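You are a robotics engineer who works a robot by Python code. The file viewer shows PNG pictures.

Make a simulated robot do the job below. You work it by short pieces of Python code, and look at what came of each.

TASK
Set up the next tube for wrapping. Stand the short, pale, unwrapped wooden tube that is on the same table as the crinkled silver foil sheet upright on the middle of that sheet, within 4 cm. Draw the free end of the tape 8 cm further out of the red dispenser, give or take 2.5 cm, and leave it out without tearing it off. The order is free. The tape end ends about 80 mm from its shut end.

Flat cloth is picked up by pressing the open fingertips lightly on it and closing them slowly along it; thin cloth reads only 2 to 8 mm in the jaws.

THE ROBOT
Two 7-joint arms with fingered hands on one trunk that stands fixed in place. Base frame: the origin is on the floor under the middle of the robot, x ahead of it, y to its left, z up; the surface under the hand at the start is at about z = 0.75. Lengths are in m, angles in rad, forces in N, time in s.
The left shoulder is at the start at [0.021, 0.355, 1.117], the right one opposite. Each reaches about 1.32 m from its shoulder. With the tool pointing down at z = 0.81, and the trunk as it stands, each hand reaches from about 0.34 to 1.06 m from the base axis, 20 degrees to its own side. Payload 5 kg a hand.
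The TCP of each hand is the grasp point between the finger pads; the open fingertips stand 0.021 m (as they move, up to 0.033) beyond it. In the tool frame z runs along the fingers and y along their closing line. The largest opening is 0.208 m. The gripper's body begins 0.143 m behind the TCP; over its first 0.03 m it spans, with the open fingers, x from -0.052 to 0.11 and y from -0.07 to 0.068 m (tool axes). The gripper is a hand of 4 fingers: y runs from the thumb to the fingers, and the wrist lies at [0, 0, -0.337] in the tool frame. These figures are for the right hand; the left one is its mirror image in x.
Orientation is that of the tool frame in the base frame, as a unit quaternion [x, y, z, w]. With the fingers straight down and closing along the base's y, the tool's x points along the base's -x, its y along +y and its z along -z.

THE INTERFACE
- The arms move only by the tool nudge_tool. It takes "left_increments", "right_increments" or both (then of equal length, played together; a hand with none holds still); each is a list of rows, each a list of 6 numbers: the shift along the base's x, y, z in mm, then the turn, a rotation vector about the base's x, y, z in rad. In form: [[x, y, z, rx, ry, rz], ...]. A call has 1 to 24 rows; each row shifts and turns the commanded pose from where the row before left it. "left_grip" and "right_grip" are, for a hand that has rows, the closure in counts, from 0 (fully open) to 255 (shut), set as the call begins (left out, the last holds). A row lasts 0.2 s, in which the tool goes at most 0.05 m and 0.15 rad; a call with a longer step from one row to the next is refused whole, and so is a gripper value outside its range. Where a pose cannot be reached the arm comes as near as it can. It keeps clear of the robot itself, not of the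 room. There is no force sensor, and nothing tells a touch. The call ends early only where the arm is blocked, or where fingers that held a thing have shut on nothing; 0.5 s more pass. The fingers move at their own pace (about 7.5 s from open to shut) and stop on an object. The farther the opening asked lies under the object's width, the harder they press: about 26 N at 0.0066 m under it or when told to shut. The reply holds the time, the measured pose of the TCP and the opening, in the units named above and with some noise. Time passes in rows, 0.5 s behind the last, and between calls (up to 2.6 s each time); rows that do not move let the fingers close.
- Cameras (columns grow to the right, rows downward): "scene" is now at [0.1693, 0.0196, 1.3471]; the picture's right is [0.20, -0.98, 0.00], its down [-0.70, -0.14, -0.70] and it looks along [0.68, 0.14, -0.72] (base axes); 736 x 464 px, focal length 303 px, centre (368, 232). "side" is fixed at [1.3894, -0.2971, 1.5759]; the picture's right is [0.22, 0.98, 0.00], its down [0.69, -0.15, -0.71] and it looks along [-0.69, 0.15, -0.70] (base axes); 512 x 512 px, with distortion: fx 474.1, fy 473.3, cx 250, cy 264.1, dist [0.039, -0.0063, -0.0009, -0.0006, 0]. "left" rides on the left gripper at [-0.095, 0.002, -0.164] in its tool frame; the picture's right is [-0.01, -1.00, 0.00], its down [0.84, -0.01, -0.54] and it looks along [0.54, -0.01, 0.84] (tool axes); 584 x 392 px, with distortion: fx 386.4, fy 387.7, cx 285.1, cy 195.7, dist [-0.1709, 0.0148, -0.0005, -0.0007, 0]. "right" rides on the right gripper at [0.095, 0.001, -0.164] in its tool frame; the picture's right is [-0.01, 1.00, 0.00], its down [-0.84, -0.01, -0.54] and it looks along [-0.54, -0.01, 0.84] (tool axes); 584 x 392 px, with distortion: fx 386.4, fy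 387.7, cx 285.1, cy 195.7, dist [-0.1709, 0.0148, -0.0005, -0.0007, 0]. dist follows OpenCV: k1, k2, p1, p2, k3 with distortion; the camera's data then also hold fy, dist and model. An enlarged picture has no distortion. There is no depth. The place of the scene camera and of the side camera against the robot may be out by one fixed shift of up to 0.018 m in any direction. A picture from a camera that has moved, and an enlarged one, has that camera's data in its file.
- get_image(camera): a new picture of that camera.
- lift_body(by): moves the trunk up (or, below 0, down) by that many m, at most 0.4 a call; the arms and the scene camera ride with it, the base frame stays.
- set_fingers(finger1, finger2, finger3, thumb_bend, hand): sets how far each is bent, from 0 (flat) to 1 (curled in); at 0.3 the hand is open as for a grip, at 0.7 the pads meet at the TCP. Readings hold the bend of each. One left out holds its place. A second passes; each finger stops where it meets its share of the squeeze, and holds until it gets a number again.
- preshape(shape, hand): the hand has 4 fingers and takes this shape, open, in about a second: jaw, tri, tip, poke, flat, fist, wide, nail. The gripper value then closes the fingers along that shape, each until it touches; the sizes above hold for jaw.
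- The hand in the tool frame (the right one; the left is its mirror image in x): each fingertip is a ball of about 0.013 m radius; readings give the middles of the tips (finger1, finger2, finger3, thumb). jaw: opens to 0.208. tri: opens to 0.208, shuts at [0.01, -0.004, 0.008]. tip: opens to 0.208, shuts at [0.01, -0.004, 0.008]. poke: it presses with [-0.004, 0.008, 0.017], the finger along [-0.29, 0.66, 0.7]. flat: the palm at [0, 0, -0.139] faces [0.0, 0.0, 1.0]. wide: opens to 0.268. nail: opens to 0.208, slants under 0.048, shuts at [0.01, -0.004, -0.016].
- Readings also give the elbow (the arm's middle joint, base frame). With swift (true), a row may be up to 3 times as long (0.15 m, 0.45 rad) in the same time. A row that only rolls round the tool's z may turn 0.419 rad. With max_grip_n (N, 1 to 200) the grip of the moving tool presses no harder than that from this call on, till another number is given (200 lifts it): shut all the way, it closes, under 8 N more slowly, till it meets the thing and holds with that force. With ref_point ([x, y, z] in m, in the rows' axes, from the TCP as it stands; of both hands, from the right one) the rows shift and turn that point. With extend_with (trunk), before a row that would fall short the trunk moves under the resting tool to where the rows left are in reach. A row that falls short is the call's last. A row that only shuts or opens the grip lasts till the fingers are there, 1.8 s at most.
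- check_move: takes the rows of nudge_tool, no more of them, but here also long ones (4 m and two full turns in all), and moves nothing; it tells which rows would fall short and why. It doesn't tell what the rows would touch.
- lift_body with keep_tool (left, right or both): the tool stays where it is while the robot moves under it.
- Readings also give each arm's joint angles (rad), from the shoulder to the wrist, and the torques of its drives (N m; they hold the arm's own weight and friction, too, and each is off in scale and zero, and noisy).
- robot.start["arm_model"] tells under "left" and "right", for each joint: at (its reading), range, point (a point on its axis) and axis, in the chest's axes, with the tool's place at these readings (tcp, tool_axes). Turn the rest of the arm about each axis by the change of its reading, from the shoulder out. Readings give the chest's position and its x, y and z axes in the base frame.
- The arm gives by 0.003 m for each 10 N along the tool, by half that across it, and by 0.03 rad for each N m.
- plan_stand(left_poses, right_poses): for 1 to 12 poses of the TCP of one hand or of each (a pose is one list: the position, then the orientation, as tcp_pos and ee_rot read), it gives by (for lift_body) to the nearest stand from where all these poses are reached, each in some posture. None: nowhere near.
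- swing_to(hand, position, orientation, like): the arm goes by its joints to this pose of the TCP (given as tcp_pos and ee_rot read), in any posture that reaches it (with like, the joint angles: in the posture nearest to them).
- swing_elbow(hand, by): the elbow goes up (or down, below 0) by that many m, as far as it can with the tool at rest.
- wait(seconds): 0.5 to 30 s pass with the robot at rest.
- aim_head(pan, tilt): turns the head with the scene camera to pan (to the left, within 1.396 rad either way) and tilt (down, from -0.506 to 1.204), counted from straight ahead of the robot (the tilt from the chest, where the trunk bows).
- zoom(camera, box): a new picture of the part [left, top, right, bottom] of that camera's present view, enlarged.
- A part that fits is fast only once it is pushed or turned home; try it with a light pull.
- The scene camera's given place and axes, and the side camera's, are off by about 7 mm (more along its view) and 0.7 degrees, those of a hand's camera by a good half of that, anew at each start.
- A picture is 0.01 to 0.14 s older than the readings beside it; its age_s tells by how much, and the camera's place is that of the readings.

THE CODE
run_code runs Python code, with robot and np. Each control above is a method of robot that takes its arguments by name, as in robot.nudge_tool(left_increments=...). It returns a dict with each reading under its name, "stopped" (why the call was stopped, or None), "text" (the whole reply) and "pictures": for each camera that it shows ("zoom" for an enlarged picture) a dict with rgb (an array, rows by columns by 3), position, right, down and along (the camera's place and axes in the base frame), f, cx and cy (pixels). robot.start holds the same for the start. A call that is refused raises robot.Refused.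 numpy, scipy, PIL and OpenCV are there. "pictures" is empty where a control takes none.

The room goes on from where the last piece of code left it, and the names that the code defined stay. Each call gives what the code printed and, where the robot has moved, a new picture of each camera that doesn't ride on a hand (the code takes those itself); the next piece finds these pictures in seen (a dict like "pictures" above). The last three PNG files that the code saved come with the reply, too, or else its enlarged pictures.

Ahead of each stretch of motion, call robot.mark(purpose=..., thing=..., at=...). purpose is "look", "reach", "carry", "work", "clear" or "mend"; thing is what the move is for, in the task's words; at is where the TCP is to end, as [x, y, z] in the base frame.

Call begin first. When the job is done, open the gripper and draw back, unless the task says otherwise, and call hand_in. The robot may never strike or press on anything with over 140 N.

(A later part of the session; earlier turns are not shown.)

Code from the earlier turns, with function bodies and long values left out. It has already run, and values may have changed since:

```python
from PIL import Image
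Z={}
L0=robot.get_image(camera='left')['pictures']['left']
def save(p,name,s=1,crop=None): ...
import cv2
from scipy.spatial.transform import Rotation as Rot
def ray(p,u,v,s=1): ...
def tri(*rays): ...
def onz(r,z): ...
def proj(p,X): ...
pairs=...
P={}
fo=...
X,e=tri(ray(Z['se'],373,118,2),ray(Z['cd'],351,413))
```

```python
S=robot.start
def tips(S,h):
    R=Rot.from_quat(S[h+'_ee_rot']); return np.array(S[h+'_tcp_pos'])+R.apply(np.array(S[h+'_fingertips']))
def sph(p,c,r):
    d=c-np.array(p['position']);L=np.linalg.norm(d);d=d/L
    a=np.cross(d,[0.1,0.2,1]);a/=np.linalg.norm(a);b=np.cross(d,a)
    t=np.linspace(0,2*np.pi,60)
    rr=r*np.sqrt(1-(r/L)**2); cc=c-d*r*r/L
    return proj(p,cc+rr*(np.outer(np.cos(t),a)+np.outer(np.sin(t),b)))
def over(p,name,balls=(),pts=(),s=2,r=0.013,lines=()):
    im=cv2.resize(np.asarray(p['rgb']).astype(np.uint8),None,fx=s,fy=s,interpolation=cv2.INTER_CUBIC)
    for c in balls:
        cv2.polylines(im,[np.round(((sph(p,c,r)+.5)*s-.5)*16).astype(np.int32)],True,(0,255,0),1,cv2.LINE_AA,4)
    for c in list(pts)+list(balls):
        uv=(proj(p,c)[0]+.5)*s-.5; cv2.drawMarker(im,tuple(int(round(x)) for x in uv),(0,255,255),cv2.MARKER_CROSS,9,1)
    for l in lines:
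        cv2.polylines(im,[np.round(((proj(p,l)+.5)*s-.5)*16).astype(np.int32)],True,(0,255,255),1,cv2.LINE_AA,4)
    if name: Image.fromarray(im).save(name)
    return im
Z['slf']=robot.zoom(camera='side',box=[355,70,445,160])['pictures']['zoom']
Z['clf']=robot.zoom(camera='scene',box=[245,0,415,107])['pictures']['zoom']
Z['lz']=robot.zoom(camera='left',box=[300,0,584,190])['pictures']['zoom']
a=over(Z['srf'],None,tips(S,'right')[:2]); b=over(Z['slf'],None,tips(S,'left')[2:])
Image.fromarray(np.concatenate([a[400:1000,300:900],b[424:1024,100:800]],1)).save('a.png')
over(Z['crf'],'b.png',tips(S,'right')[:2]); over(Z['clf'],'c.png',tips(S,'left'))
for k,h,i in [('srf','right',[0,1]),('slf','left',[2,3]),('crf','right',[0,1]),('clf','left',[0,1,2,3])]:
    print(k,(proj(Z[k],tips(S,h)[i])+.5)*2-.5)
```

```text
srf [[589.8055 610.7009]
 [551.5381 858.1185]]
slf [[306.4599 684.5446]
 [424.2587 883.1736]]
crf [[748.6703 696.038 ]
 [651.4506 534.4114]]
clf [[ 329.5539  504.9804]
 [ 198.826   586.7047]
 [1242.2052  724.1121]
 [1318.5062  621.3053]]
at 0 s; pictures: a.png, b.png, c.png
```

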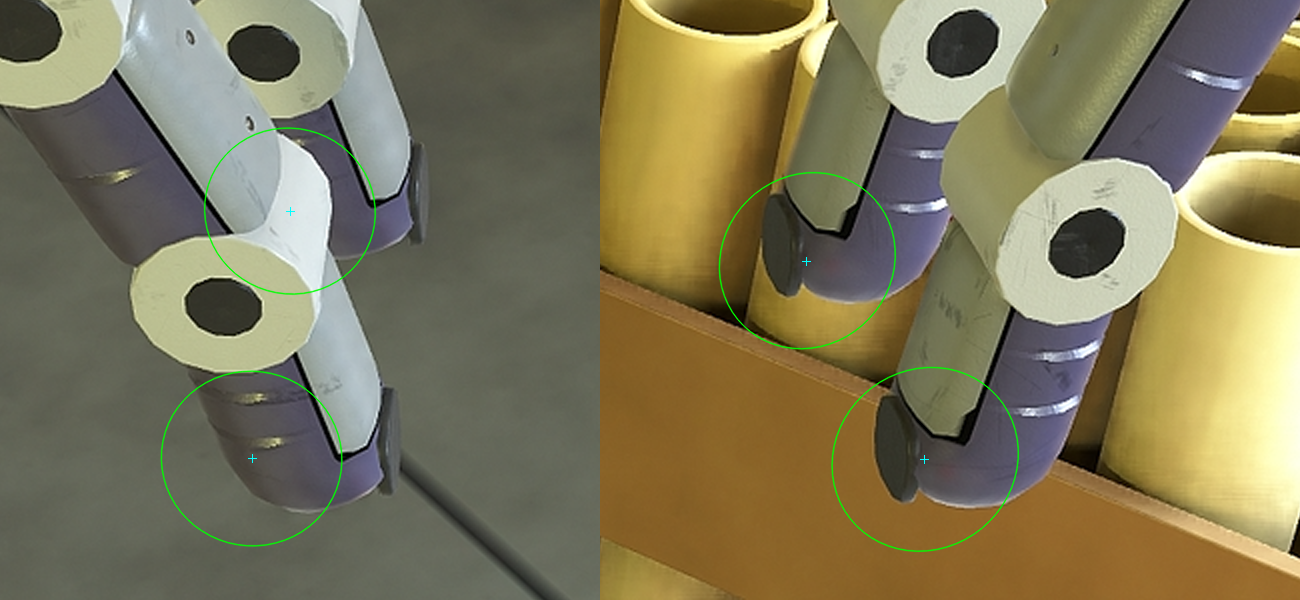

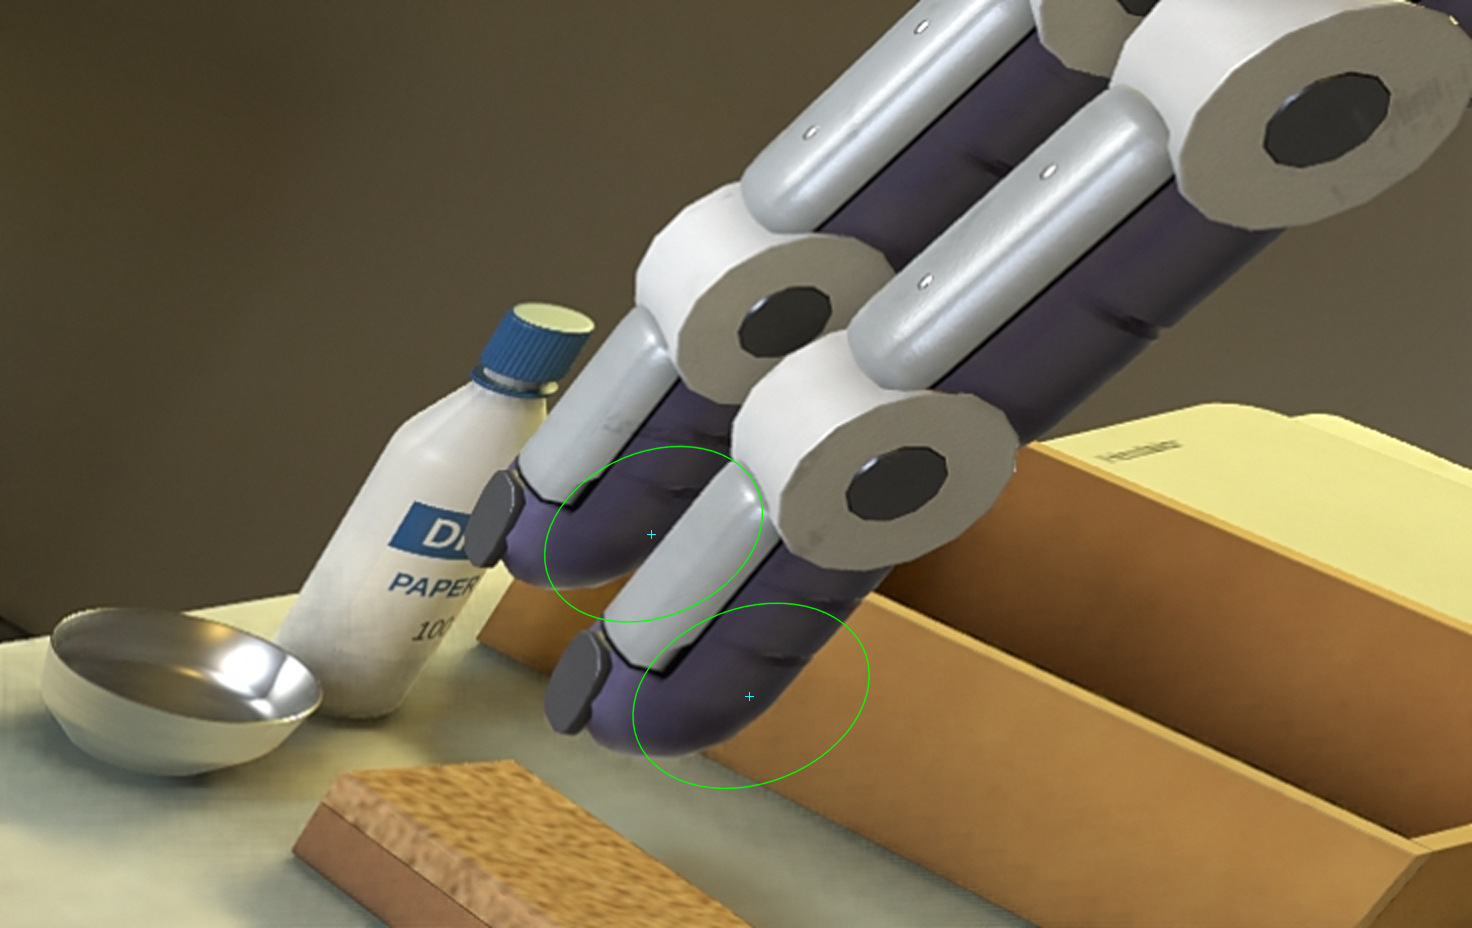

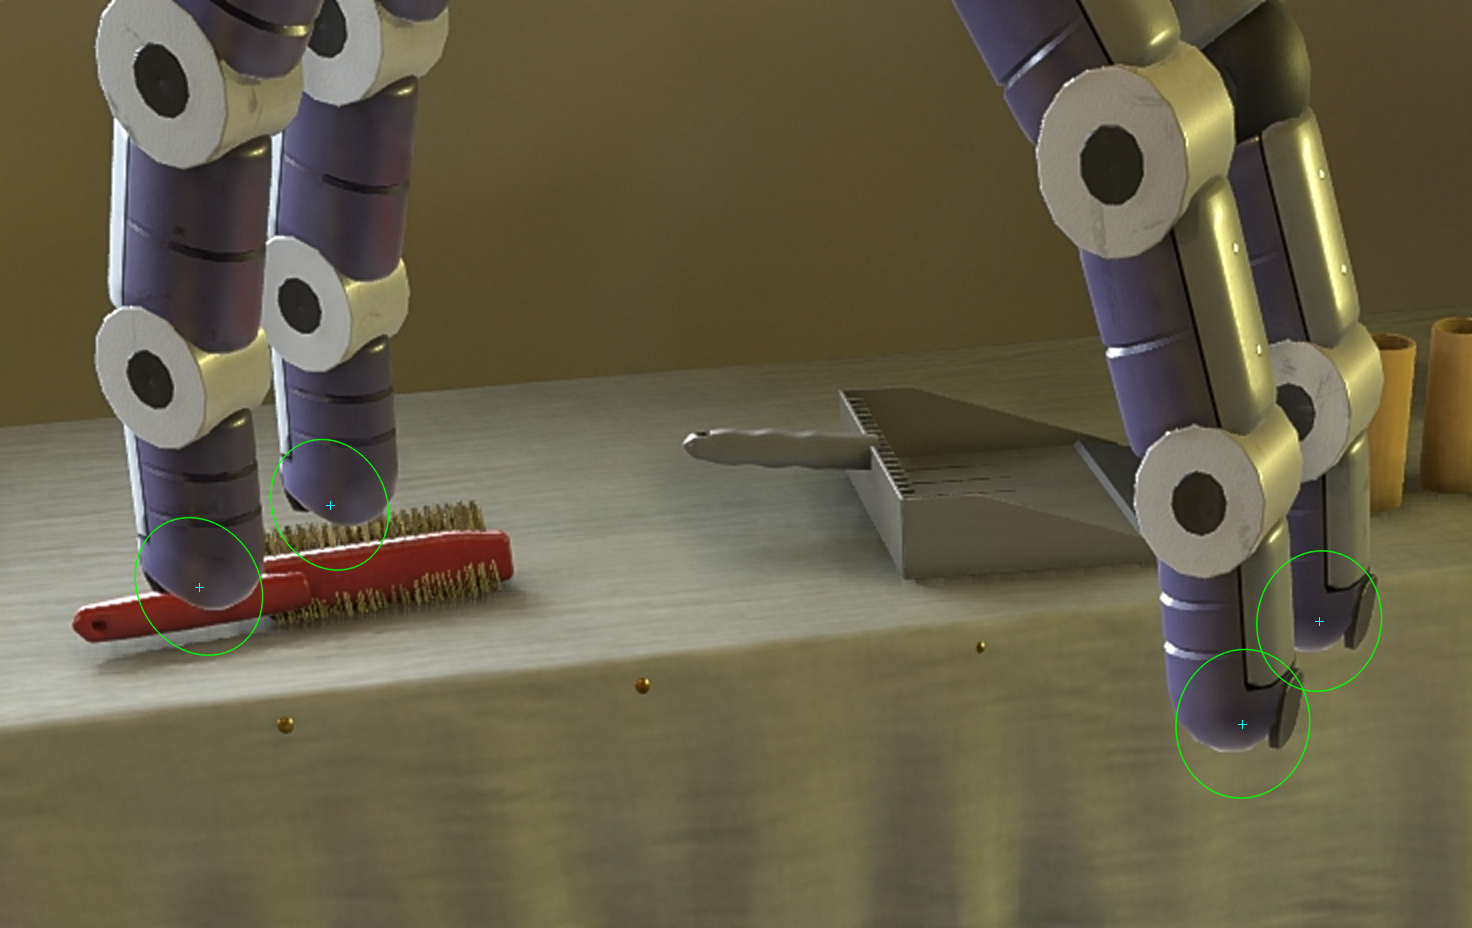

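```python
Z['rf1']=robot.zoom(camera='right',box=[290,80,584,277])['pictures']['zoom']
Z['rf2']=robot.zoom(camera='right',box=[0,80,294,277])['pictures']['zoom']
Z['lf1']=robot.zoom(camera='left',box=[290,80,584,277])['pictures']['zoom']
Z['lf2']=robot.zoom(camera='left',box=[0,80,294,277])['pictures']['zoom']
a=over(Z['rf2'],None,tips(S,'right')[2:]); b=over(Z['rf1'],None,tips(S,'right')[:2])
Image.fromarray(np.concatenate([a[:,:600],b[:,500:]],1)).save('a.png')
a=over(Z['lf2'],None,tips(S,'left')[:2]); b=over(Z['lf1'],None,tips(S,'left')[2:])
Image.fromarray(np.concatenate([a[:,:600],b[:,500:]],1)).save('b.png')
over(Z['lz'],'c.png',pts=[P[k] for k in ['near-y','near+y','fold_near','bead','candy']]);
```

```text
at 0 s; pictures: a.png, b.png, c.png
```

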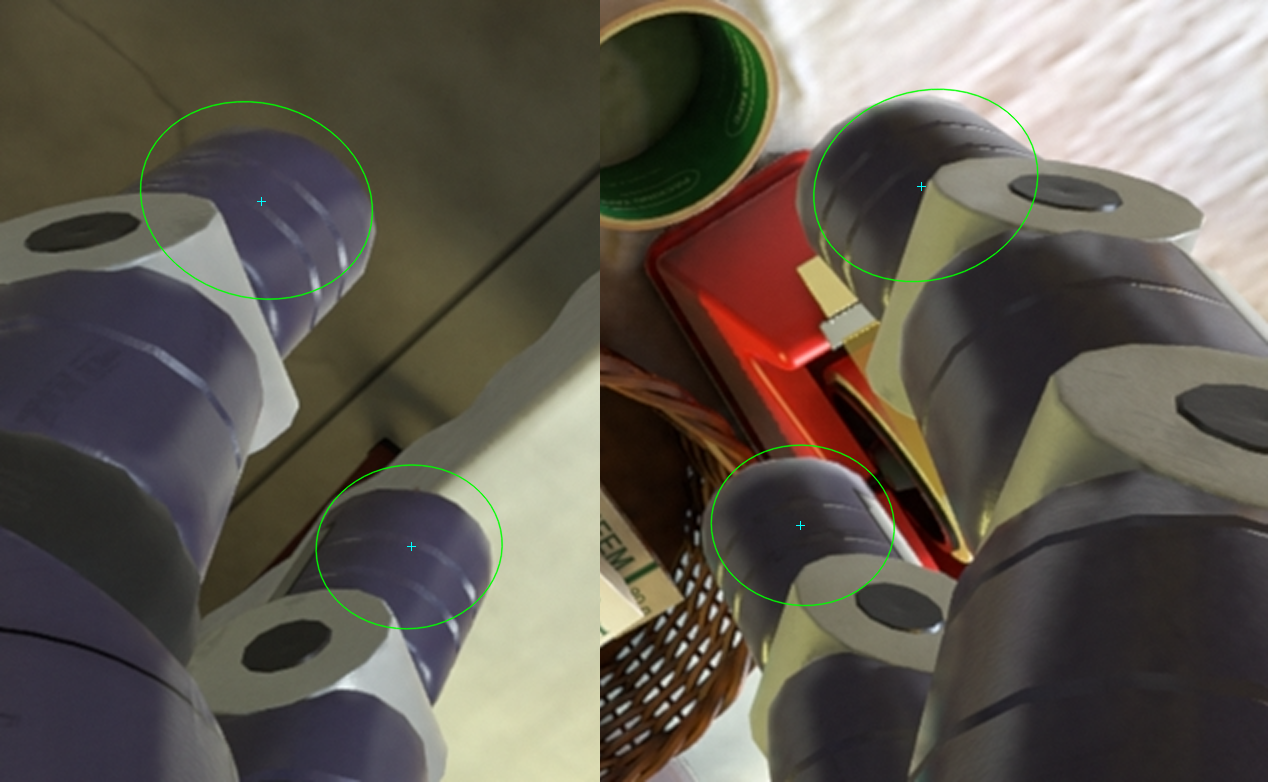

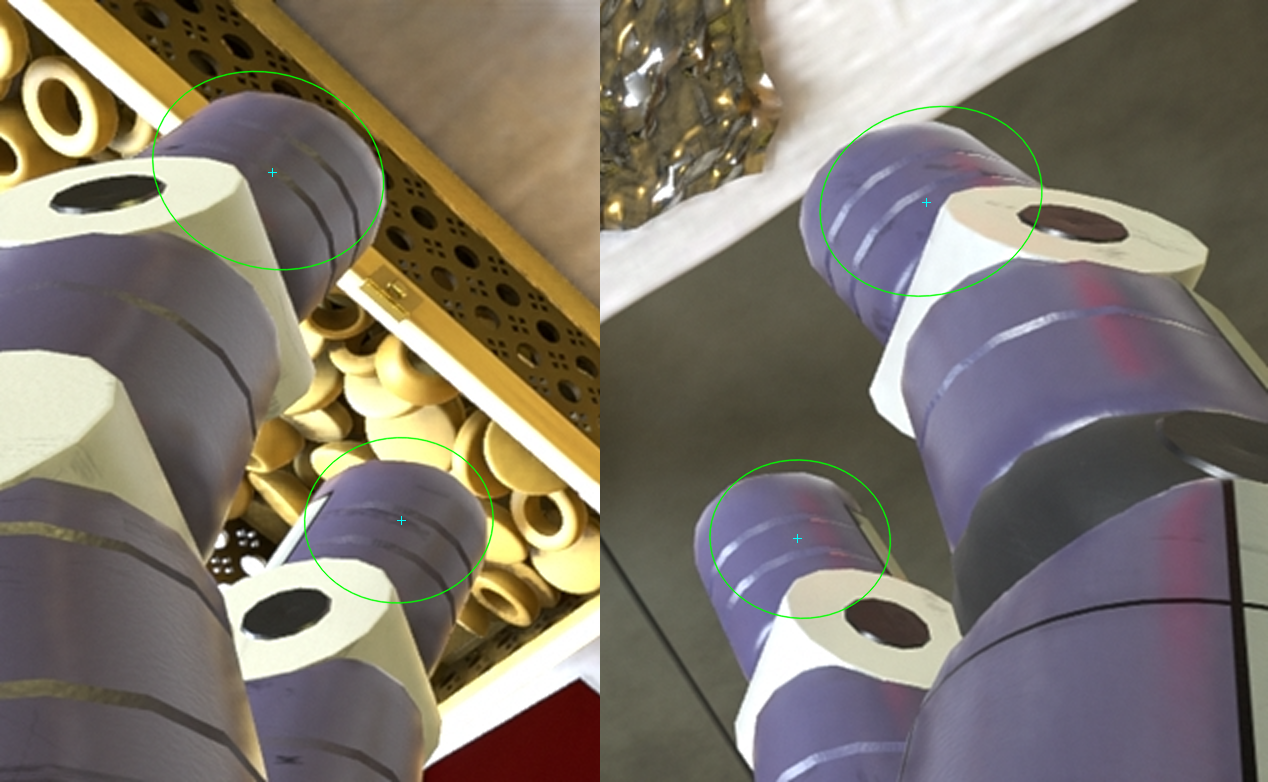

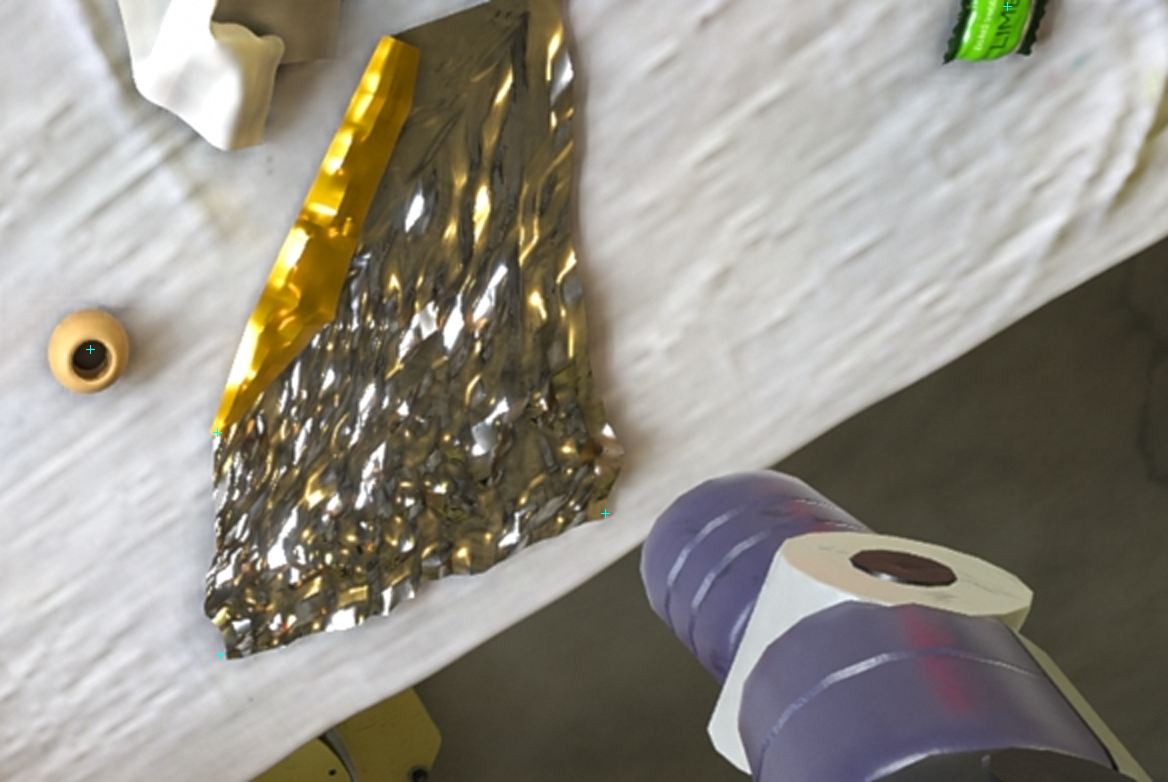

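```python
from scipy.optimize import least_squares
camof={k:{'s':'side','c':'scene','r':'right','l':'left'}[k[0]] for k in Z}
OBS=[]  # (point name, pic key, u, v in 2x)
for k,(a,b) in pairs.items(): OBS+=[(k,'se',*a),(k,'ce',*b)]
for k,(a,b) in fo.items():
    if k not in('fold_near','fold_far'): OBS+=[(k,'sf',*a),(k,'cf',*b)]
OBS+=[('tube_top','st',563,354),('tube_top','ctu',758,323),('tube_bot','st',430,662),('tube_bot','ctu',728,610),
('pack','sd',132.5,214.5),('pack','cd',932.5,614.5),('pack','rz',475,423),('far-y','rz',1095,189),('tab_tip_-y','rz',612,574),('cut_back-y','rz',649,654),
('bead','lz',90,357),('near+y','lz',227,659),('near-y','lz',610,517),('paper','lz',334,58)]
CAPS=[('right',1,-1,'srf',523,706),('right',0,-1,'srf',563,453),('right',1,1,'crf',784,321),('right',0,1,'crf',896,483),
('left',2,-1,'slf',463,467),('left',3,-1,'slf',587,667),('left',1,1,'clf',150,379),('left',0,1,'clf',299,306),('left',2,1,'clf',1199,503),
('right',3,1,'rf2',83,231),('right',2,1,'rf2',286,646),('right',0,1,'rf1',965,192),('right',1,1,'rf1',798,606),
('left',0,-1,'lf2',108,193),('left',1,-1,'lf2',287,613),('left',3,-1,'lf1',972,222),('left',2,-1,'lf1',787,623)]
nom={'right':np.array([[.029,.1168,.008],[-.029,.1168,.008],[-.029,-.1168,.008],[.029,-.1168,.008]])}; nom['left']=nom['right']*[-1,1,1]
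cams=['scene','side','left','right']
def corr(p,c,cam):
    # c: shift and turn in the camera's own axes
    A=np.stack([p['right'],p['down'],p['along']],1); q=dict(p)
    q['position']=np.array(p['position'])+A@c[:3]; A2=A@Rot.from_rotvec(c[3:]).as_matrix()
    q['right'],q['down'],q['along']=A2.T; return q
def pj(p,X):
    X=X-p['position']; z=X@p['along']; return np.array([p['cx']+p['f']*(X@p['right'])/z,p['cy']+p['f']*(X@p['down'])/z]),z
def bundle():
    names=sorted({o[0] for o in OBS})
    def res(x):
        C={c:x[6*i:6*i+6] for i,c in enumerate(cams)}; sh=x[24:27]; cap=x[27:30]; pts=x[30:].reshape(-1,3); r=[]
        Q={k:corr(Z[k],C[camof[k]],camof[k]) for k in {o[1] for o in OBS}|{o[3] for o in CAPS}}
        for n,k,u,v in OBS:
            uv,z=pj(Q[k],pts[names.index(n)]); r+=list((uv-((np.array([u,v])+.5)/2-.5))*z/Q[k]['f']/0.0007)
        for h,i,sx,k,u,v in CAPS:
            t=nom[h][i]+[sx*cap[0],np.sign(nom[h][i][1])*cap[1],cap[2]]
            X=np.array(S[h+'_tcp_pos'])+Rot.from_quat(S[h+'_ee_rot']).apply(t)
            uv,z=pj(Q[k],X); r+=list((uv-((np.array([u,v])+.5)/2-.5))*z/Q[k]['f']/(0.0007 if i!=3 else 0.005))
        for c in cams:
            if c in('scene','side'):
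                p=S['pictures'][c];A=np.stack([p['right'],p['down'],p['along']],1)
                r+=list((C[c][:3]-A.T@sh)/[0.005,0.005,0.008])+list(C[c][3:]/0.008)
            else: r+=list(C[c][:3]/[0.0025,0.0025,0.004])+list(C[c][3:]/0.0045)
        r+=list(sh/0.008)
        return np.array(r)
    x0=np.concatenate([np.zeros(27),[0.014,0,-0.035]]+[P[n] for n in names])
    s=least_squares(res,x0,x_scale=0.001,loss='soft_l1',f_scale=2)
    cov=np.linalg.inv(s.jac.T@s.jac); sd=np.sqrt(np.diag(cov))
    C={c:s.x[6*i:6*i+6] for i,c in enumerate(cams)}
    print('cost',s.cost,len(s.fun),len(x0)); print(C,s.x[24:30])
    W=dict(zip(names,s.x[30:].reshape(-1,3)))
    for i,n in enumerate(names): print(n,W[n],sd[30+3*i:33+3*i])
    return C,W
C,W=bundle()
def cz(k): return corr(Z[k],C[camof[k]],camof[k])
```

```text
cost 30.353789005938808 145 81
{'scene': array([ 0.0034,  0.0078, -0.0086, -0.0068,  0.002 , -0.0102]), 'side': array([-0.0038,  0.002 , -0.0003, -0.004 , -0.0055,  0.0027]), 'left': array([ 0.0019, -0.0003, -0.0011,  0.0057,  0.0005,  0.0044]), 'right': array([ 0.0019, -0.0003, -0.0006,  0.0011, -0.0024,  0.0059])} [-0.0035 -0.0037 -0.0022  0.0114 -0.0047 -0.0342]
bead [0.7055 0.1456 0.7709] [0.0013 0.0008 0.0028]
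cut_back+y [ 0.9138 -0.2189  0.8677] [0.0011 0.0008 0.0026]
cut_back-y [ 0.9268 -0.2415  0.8681] [0.001  0.0007 0.0026]
far-y [ 0.8265 -0.0436  0.7511] [0.0013 0.0007 0.0028]
near+y [0.5441 0.0848 0.7526] [0.0014 0.0009 0.003 ]
near-y [ 0.5979 -0.0969  0.7521] [0.0013 0.0008 0.0028]
pack [ 0.8603 -0.2828  0.8064] [0.0011 0.0007 0.0026]
paper [0.8058 0.0407 0.7513] [0.0013 0.0007 0.0028]
paper2 [0.8422 0.127  0.7517] [0.0014 0.0009 0.0028]
roll+y [ 0.9722 -0.1899  0.8868] [0.0012 0.0008 0.0026]
roll-y [ 0.9806 -0.2062  0.8864] [0.0012 0.0009 0.0027]
tab_root+y [ 0.9046 -0.228   0.8674] [0.0011 0.0008 0.0026]
tab_root-y [ 0.9143 -0.2444  0.8678] [0.0011 0.0008 0.0026]
tab_tip_+y [ 0.8886 -0.2372  0.8609] [0.0011 0.0008 0.0026]
tab_tip_-y [ 0.8985 -0.2539  0.8609] [0.001  0.0007 0.0026]
tube_bot [1.0248 0.0607 0.7541] [0.0015 0.001  0.003 ]
tube_top [1.0244 0.061  0.8438] [0.0013 0.001  0.0028]
at 0 s; pictures: none, as the robot has not moved
```

```python
poly=np.array([onz(ray(cz('cf'),*uv,2),0.753)[:2] for uv in [(946,141),(975,250),(990,370),(1030,520),(1105,630),(1100,766),(820,785),(600,795),(371,815),(350,695),(430,459),(520,330),(735,138)]])
M=cv2.moments(poly.astype(np.float32)*1000); print('centroid',M['m10']/M['m00'],M['m01']/M['m00'],'minrect',cv2.minAreaRect(poly.astype(np.float32)*1000),'aabb',(poly.min(0)+poly.max(0))/2)
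print('red',onz(ray(cz('ctu'),307,555,2),0.753))
def toolR(az,tilt):
    f=np.array([np.cos(az),np.sin(az),0]); z=np.sin(tilt)*f+np.array([0,0,-np.cos(tilt)]); y=np.array([-f[1],f[0],0]); x=np.cross(y,z)
    return Rot.from_matrix(np.stack([x,y,z],1))
CMD={h:(np.array(S[h+'_tcp_pos']),Rot.from_quat(S[h+'_ee_rot'])) for h in('left','right')}
from scipy.special import comb
def path(start,ctrl,R1,n,rot_end=1.0,rot_start=0.0):
    # Bezier curve through the control points, eased along its length
    p0,R0=start; pts=np.array([p0]+[np.array(c,float) for c in ctrl]); m=len(pts)-1
    t=np.linspace(0,1,400); B=sum(comb(m,i)*np.outer(t**i*(1-t)**(m-i),pts[i]) for i in range(m+1))
    L=np.r_[0,np.cumsum(np.linalg.norm(np.diff(B,axis=0),axis=1))]+t*1e-9
    u=np.linspace(0,1,n+1); s=u*u*(3-2*u)
    ps=np.stack([np.interp(s*L[-1],L,B[:,j]) for j in range(3)],1)
    w=(R1*R0.inv()).as_rotvec(); ur=np.clip((u-rot_start)/(rot_end-rot_start),0,1); sr=ur*ur*(3-2*ur)
    return [[float(x) for x in np.r_[(ps[i+1]-ps[i])*1000,w*(sr[i+1]-sr[i])]] for i in range(n)]
def adv(st,rows):
    p,R=st
    for r in rows: p=p+np.array(r[:3])/1000; R=Rot.from_rotvec(r[3:])*R
    return p,R
def show(r,h):
    print('t',r['t'],'stopped',r['stopped']); 
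    print(h,'pos',r[h+'_tcp_pos'],'err',np.array(r[h+'_tcp_pos'])-CMD[h][0],'rot err',(Rot.from_quat(r[h+'_ee_rot'])*CMD[h][1].inv()).as_rotvec())
    for k in('width','bend','fingertips','joint angles','joint torques','elbow'): print(' ',k,r.get(h+'_'+k))
def go(left=None,right=None,**kw):
    global last
    a={}
    if left is not None:a['left_increments']=left
    if right is not None:a['right_increments']=right
    last=robot.nudge_tool(**a,**kw)
    for h,rows in(('left',left),('right',right)):
        if rows is not None: CMD[h]=adv(CMD[h],rows); show(last,h)
    return last
def seg(a,b): return [float(x) for x in np.r_[(b[0]-a[0])*1000,(b[1]*a[1].inv()).as_rotvec()]]
RL=toolR(np.radians(-14),np.radians(28)); zL=RL.apply([0,0,1])
tube=np.array([1.0245,0.061,0.808]); gL=tube-0.012*zL; preL=gL-0.075*zL
RL2=toolR(np.radians(-25),np.radians(28))
foil=np.array([0.678,0.006,0.81]); pL=foil-0.012*RL2.apply([0,0,1])
seq=[CMD['left'],(preL,RL),(gL,RL),(gL+[-0.02,0,0.1],RL),(pL+[0,0,0.1],RL2),(pL,RL2),(pL+[-0.03,0.03,0.16],RL2)]
print(robot.check_move(left_increments=[seg(a,b) for a,b in zip(seq,seq[1:])])['text'])
root=(W['tab_root+y']+W['tab_root-y'])/2; tip=(W['tab_tip_+y']+W['tab_tip_-y'])/2; rl=(W['roll+y']+W['roll-y'])/2
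print(root,tip,np.degrees(np.arctan2(*(rl-tip)[[1,0]])))
az=np.radians(30);uu=-np.array([np.cos(az),np.sin(az),0])
RR=toolR(az,np.radians(15))
seq=[CMD['right'],(tip+[0,0,0.07],RR),(tip,RR),(tip+0.08*uu,RR),(tip+0.08*uu+[0,0,0.12],RR)]
print(robot.check_move(right_increments=[seg(a,b) for a,b in zip(seq,seq[1:])])['text'])
sc=corr(S['pictures']['scene'],C['scene'],'scene'); sd_=corr(S['pictures']['side'],C['side'],'side'); lc=corr(L0,C['left'],'left')
print('crate corner',tri(ray(sd_,432,159),ray(lc,318/1.5,(932-588)/1.5)),'crate tube',tri(ray(sd_,423,126),ray(lc,318/1.5,(1066-588)/1.5)))
print('paper top',tri(ray(cz('sf'),908,680,2),ray(cz('ctu'),598,862,2)))
print('mint box corner',tri(ray(cz('sd'),79,386),ray(cz('ce'),897,346,2)),'neem',tri(ray(cz('sd'),145,448),ray(cz('ce'),762,267,2)))
```

```text
centroid 673.5192906975936 3.8743023358239594 minrect ((686.2962646484375, 21.916961669921875), (240.9035186767578, 201.94686889648438), 15.992613792419434) aabb [ 0.6839 -0.0001]
red [1.027  0.1809 0.753 ]
every row is in reach
left fingertips at the last pose, as now bent (base frame): [[0.719, 0.133, 0.988], [0.673, 0.154, 0.961], [0.574, -0.058, 0.961], [0.621, -0.079, 0.988]]
[ 0.9094 -0.2362  0.8676] [ 0.8936 -0.2455  0.8609] 29.81440031924938
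every row is in reach
right fingertips at the last pose, as now bent (base frame): [[0.744, -0.198, 0.964], [0.793, -0.17, 0.979], [0.909, -0.371, 0.979], [0.861, -0.4, 0.965]]
crate corner (array([0.5762, 0.302 , 0.9762]), [0.008237194561157065, 0.008237194561156971]) crate tube (array([0.4387, 0.3395, 0.9837]), [0.0002299453480386247, 0.00022994534803820026])
paper top (array([0.8405, 0.0805, 0.8093]), [0.007256841582880737, 0.007256841582880718])
mint box corner (array([ 1.0471, -0.3023,  0.8186]), [0.00010784037486376825, 0.00010784037486378159]) neem (array([ 1.0854, -0.2742,  0.8146]), [0.0006722425872642292, 0.000672242587264315])
at 0 s; pictures: scene, side
```

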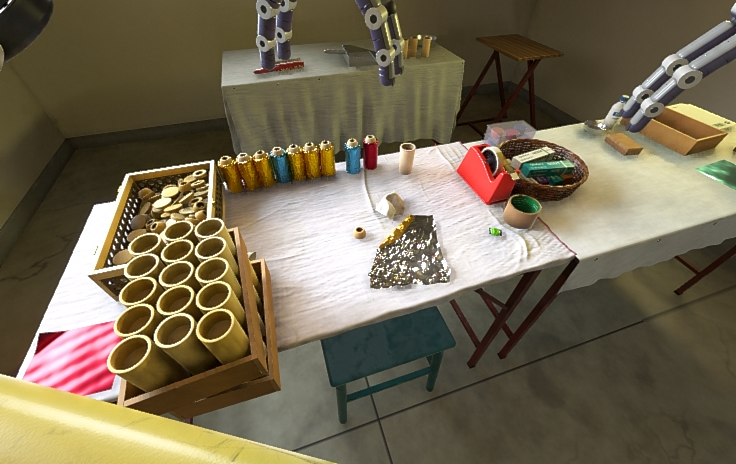

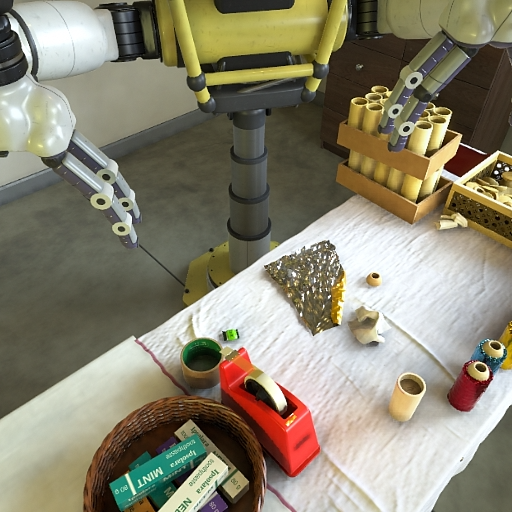

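```python
preL=gL-0.08*zL
rows=path(CMD['left'],[preL-0.13*zL,preL],RL,22,rot_end=0.85)
print(np.abs(rows).max(0), robot.check_move(left_increments=rows)['text'])
robot.mark(purpose='reach',thing='short pale wooden tube',at=gL.tolist())
r=go(left=rows,left_grip=155)
L1=robot.get_image(camera='left')['pictures']['left']
def circ(c,r): t=np.linspace(0,2*np.pi,40); return np.array(c)+r*np.stack([np.cos(t),np.sin(t),0*t],1)
over(corr(L1,C['left'],'left'),'a.png',tips(r,'left'),lines=[circ(W['tube_top'],0.024),circ(W['tube_bot'],0.024)]);
print(tips(r,'left'),r['chest position'])
```

```text
[16.6905 10.0858 18.5815  0.0073  0.0385  0.009 ] every row is in reach
left fingertips at the last pose, as now bent (base frame): [[1.039, 0.179, 0.897], [0.99, 0.191, 0.869], [0.933, -0.036, 0.87], [0.983, -0.049, 0.897]]
t 4.8 stopped None
left pos [0.9834, 0.072, 0.8895] err [0.0008 0.0006 0.0003] rot err [-0.0008  0.0067  0.0022]
  width 0.0813
  bend [0.54, 0.54, 0.54, 0.54]
  fingertips [[-0.0287, 0.0521, 0.0078], [0.0298, 0.0537, 0.0076], [0.029, -0.0522, 0.0084], [-0.0286, -0.0538, 0.0083]]
  joint angles [1.717, 0.283, -1.667, 1.208, -1.74, 1.196, -0.834]
  joint torques [67.3, 0.5, 26.6, -1.8, -1.34, -2.11, -0.34]
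  elbow [0.5176, 0.4649, 1.184]
[[1.0241 0.1156 0.8958]
 [0.9741 0.1296 0.8688]
 [0.9497 0.0265 0.8687]
 [0.9988 0.0128 0.8955]] [0.0019, -0.0006, 1.1167]
at 5 s; pictures: scene, side, a.png
```

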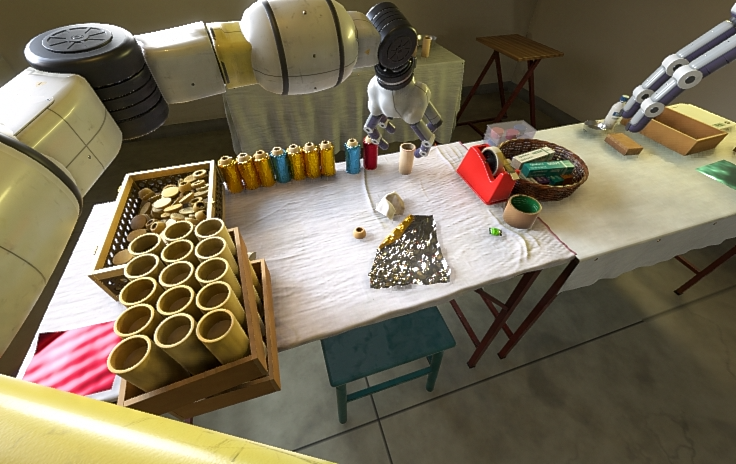

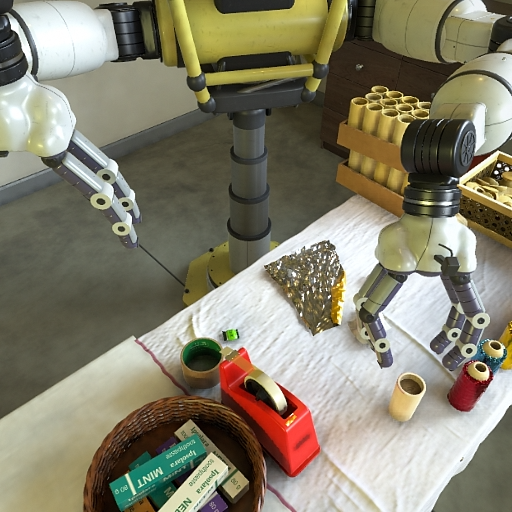

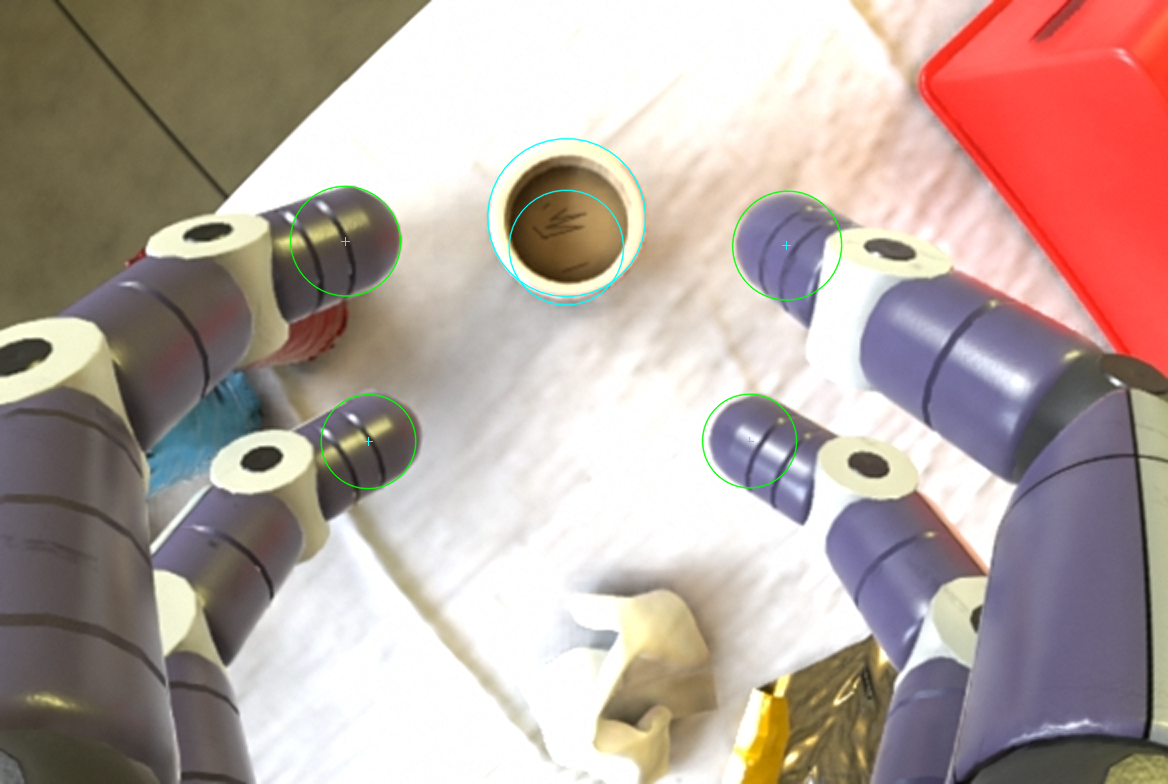

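```python
rL1=r; L1c=corr(L1,C['left'],'left')
Rt=Rot.from_quat(r['left_ee_rot']); pt=np.array(r['left_tcp_pos'])
def ontool(p,uv,x,s,Rt,pt):
    o,d=ray(p,*uv,s); o=Rt.inv().apply(o-pt); d=Rt.inv().apply(d); return o+d*(x-o[0])/d[0]
for n,uv,x in [('f1 dip',(208,232),-.0404),('f1 pip',(20,355),-.0425),('f2 dip',(261,458),.0176),('f3 dip',(868,464),.0176),('th dip',(888,249),-.0404),('f3 pip',(995,615),.0155)]:
    print(n,ontool(L1c,uv,x,2,Rt,pt))
Rr=Rot.from_quat(S['right_ee_rot']); pr=np.array(S['right_tcp_pos'])
print('open dip',ontool(cz('srf'),(523,706),-.0404,2,Rr,pr),'pip',ontool(cz('srf'),(316,427),-.0425,2,Rr,pr))
Z['sl1']=robot.zoom(camera='side',box=[340,250,512,425])['pictures']['zoom']; camof['sl1']='side'
over(cz('sl1'),'a.png',tips(r,'left'),lines=[circ([1.027,0.181,0.753],0.026),circ([1.027,0.181,0.845],0.026)]);
```

```text
f1 dip [-0.0404  0.0745 -0.016 ]
f1 pip [-0.0425  0.0826 -0.0718]
f2 dip [ 0.0176  0.0739 -0.0171]
f3 dip [ 0.0176 -0.0759 -0.0174]
th dip [-0.0404 -0.0658 -0.0223]
f3 pip [ 0.0155 -0.0857 -0.0693]
open dip [-0.0404  0.112  -0.026 ] pip [-0.0425  0.095  -0.0784]
at 5 s; pictures: a.png
```

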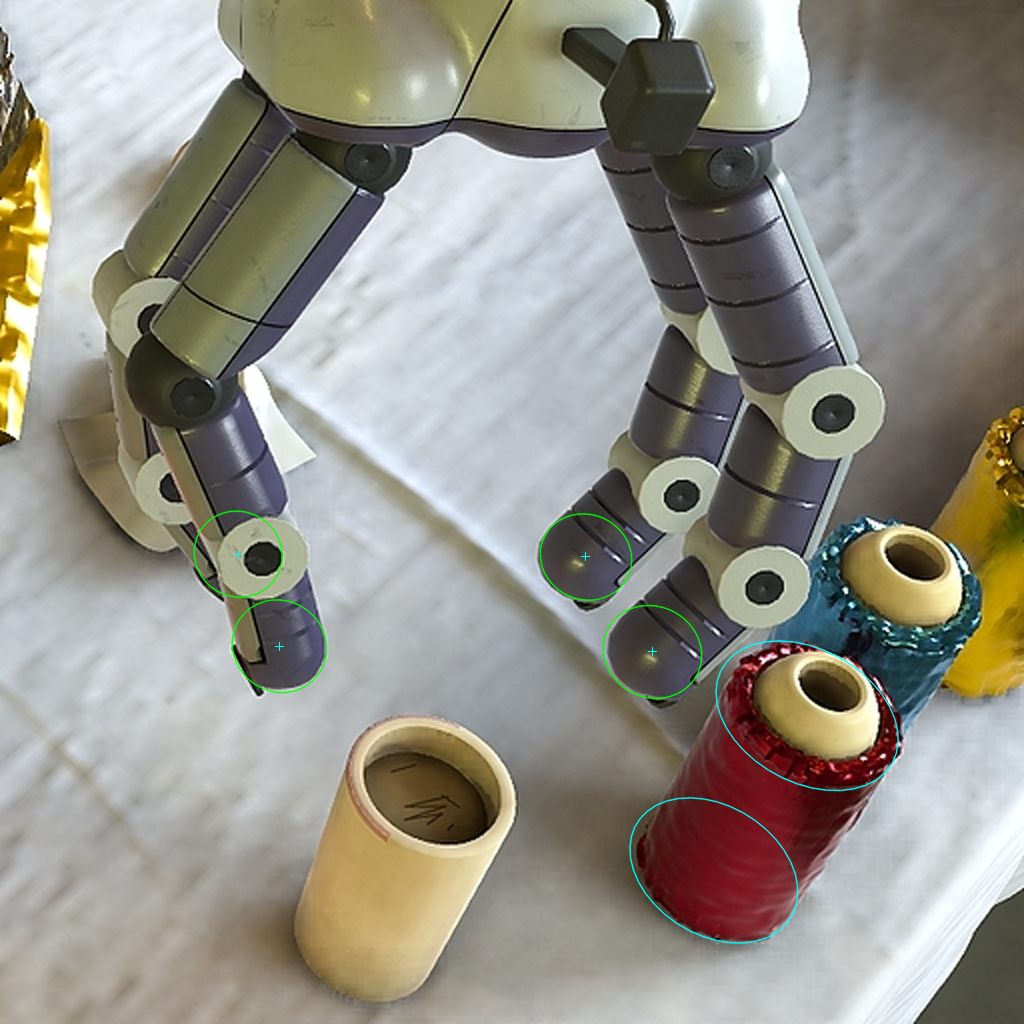

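```python
def finger_pts(w,x,sy):
    t=np.array([x,sy*(w/2+0.013),0.008])
    dip=np.array([x,sy*np.interp(w,[0,0.05,0.081,0.208],[0.043,0.064,0.075,0.112]),np.interp(w,[0,0.081,0.208],[-0.009,-0.017,-0.026])])
    pip=np.array([x,sy*np.interp(w,[0,0.05,0.081,0.208],[0.067,0.080,0.084,0.095]),np.interp(w,[0,0.081,0.208],[-0.063,-0.071,-0.078])])
    m=np.array([x,sy*0.052,-0.139]); s=np.linspace(0,1,8)[:,None]
    return np.vstack([t+(dip-t)*s,dip+(pip-dip)*s,pip+(m-pip)*s]),np.r_[np.linspace(.013,.016,8),np.linspace(.016,.018,8),np.full(8,.018)]
def hand_pts(st,w):
    a=[finger_pts(w,x,sy) for x in(-.029,.029) for sy in(-1,1)]
    return st[0]+st[1].apply(np.vstack([q[0] for q in a])),np.concatenate([q[1] for q in a])
def dcyl(X,c,r,top):
    a=np.linalg.norm(X[:,:2]-c,axis=1)-r;b=X[:,2]-top
    return np.where((a>0)&(b>0),np.hypot(a,b),np.maximum(a,b))
print(onz(ray(L1c,567,219,2),0.8435))
for azd in(-14,-5,5,12):
    Rg=toolR(np.radians(azd),np.radians(28)); g=np.array([1.0245,0.061,0.810])-0.008*Rg.apply([0,0,1])
    rows=path(CMD['left'],[g+[-0.008,0,0.045],g],Rg,9,rot_end=0.7); out=[]
    for i in range(1,10):
        st=adv(CMD['left'],rows[:i]); w=max(0.056,0.081-0.0055*i); X,rad=hand_pts(st,w)
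        out.append([min((dcyl(X,[1.027,0.181],0.026,0.848)-rad).min(),(dcyl(X,[1.027,0.181],0.018,0.865)-rad).min()),(dcyl(X,[0.99,0.232],0.026,0.865)-rad).min(),(dcyl(X,[1.0245,0.061],0.024,0.844)-rad).min()])
    print(azd,np.min(out,0),robot.check_move(left_increments=rows)['text'][:60])
```

```text
[1.0237 0.0609 0.8435]
-14 [0.0057 0.0339 0.0081] every row is in reach
left fingertips at the last pose, as n
-5 [0.0109 0.0434 0.0086] every row is in reach
left fingertips at the last pose, as n
5 [0.0084 0.0479 0.0078] every row is in reach
left fingertips at the last pose, as n
12 [0.009  0.0482 0.0073] every row is in reach
left fingertips at the last pose, as n
at 5 s; pictures: scene, side
```

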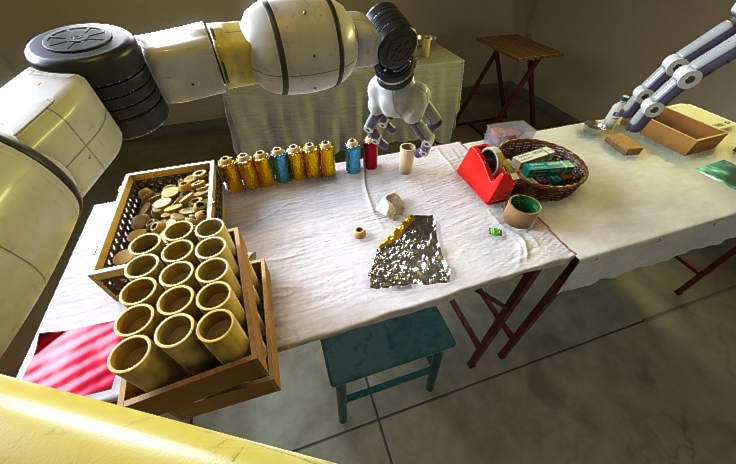

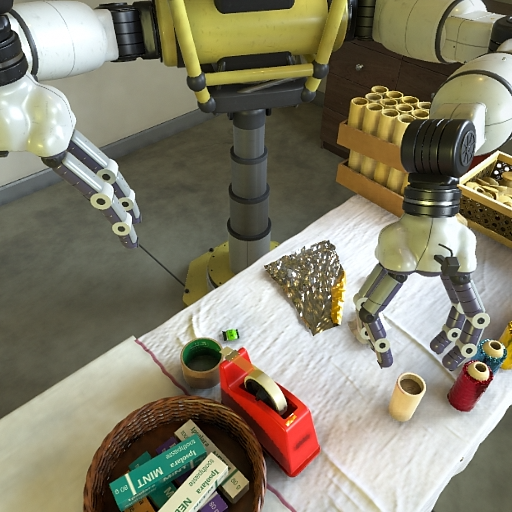

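```python
RL=toolR(np.radians(-5),np.radians(28)); gL=np.array([1.0235,0.0605,0.810])-0.008*RL.apply([0,0,1])
rows=path(CMD['left'],[gL+[-0.008,0,0.045],gL],RL,9,rot_end=0.7)
robot.mark(purpose='reach',thing='short pale wooden tube',at=gL.tolist())
r=go(left=rows,left_grip=190)
if r['stopped'] is None:
    r=go(left=[[0]*6],left_grip=255,max_grip_n=10)
Z['sl2']=robot.zoom(camera='side',box=[340,290,490,440])['pictures']['zoom']; camof['sl2']='side'
Z['cl2']=robot.zoom(camera='scene',box=[345,110,467,187])['pictures']['zoom']; camof['cl2']='scene'
L2=robot.get_image(camera='left')['pictures']['left']
ln=[circ(W['tube_top'],0.024),circ(W['tube_bot'],0.024)]
over(corr(L2,C['left'],'left'),'a.png',tips(r,'left'),lines=ln);over(cz('sl2'),'b.png',lines=ln);over(cz('cl2'),'c.png',lines=ln);
```

```text
t 6.9 stopped None
left pos [1.0194, 0.0614, 0.8178] err [-0.0004  0.0006  0.0007] rot err [ 0.0003 -0.0027 -0.0054]
  width 0.0517
  bend [0.6, 0.6, 0.6, 0.6]
  fingertips [[-0.0285, 0.0392, 0.0086], [0.029, 0.0389, 0.0097], [0.0289, -0.0388, 0.0089], [-0.0281, -0.0391, 0.0088]]
  joint angles [1.646, 0.178, -1.712, 1.051, -1.815, 1.155, -0.707]
  joint torques [71.83, 0.62, 27.18, -4.33, -1.98, -1.68, -0.29]
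  elbow [0.53, 0.4097, 1.1471]
t 8.5 stopped None
left pos [1.0193, 0.0613, 0.8182] err [-0.0005  0.0005  0.0011] rot err [-0.0002 -0.0027 -0.0035]
  width 0.0169
  bend [0.69, 0.69, 0.68, 0.67]
  fingertips [[-0.0288, 0.0171, 0.0061], [0.0284, 0.0161, 0.006], [0.0291, -0.0177, 0.0067], [-0.0305, -0.0187, 0.0065]]
  joint angles [1.646, 0.178, -1.71, 1.051, -1.813, 1.155, -0.707]
  joint torques [68.79, 0.99, 26.56, -1.25, -1.82, -1.72, -0.32]
  elbow [0.53, 0.4097, 1.1471]
at 9 s; pictures: scene, side, a.png, b.png, c.png
```

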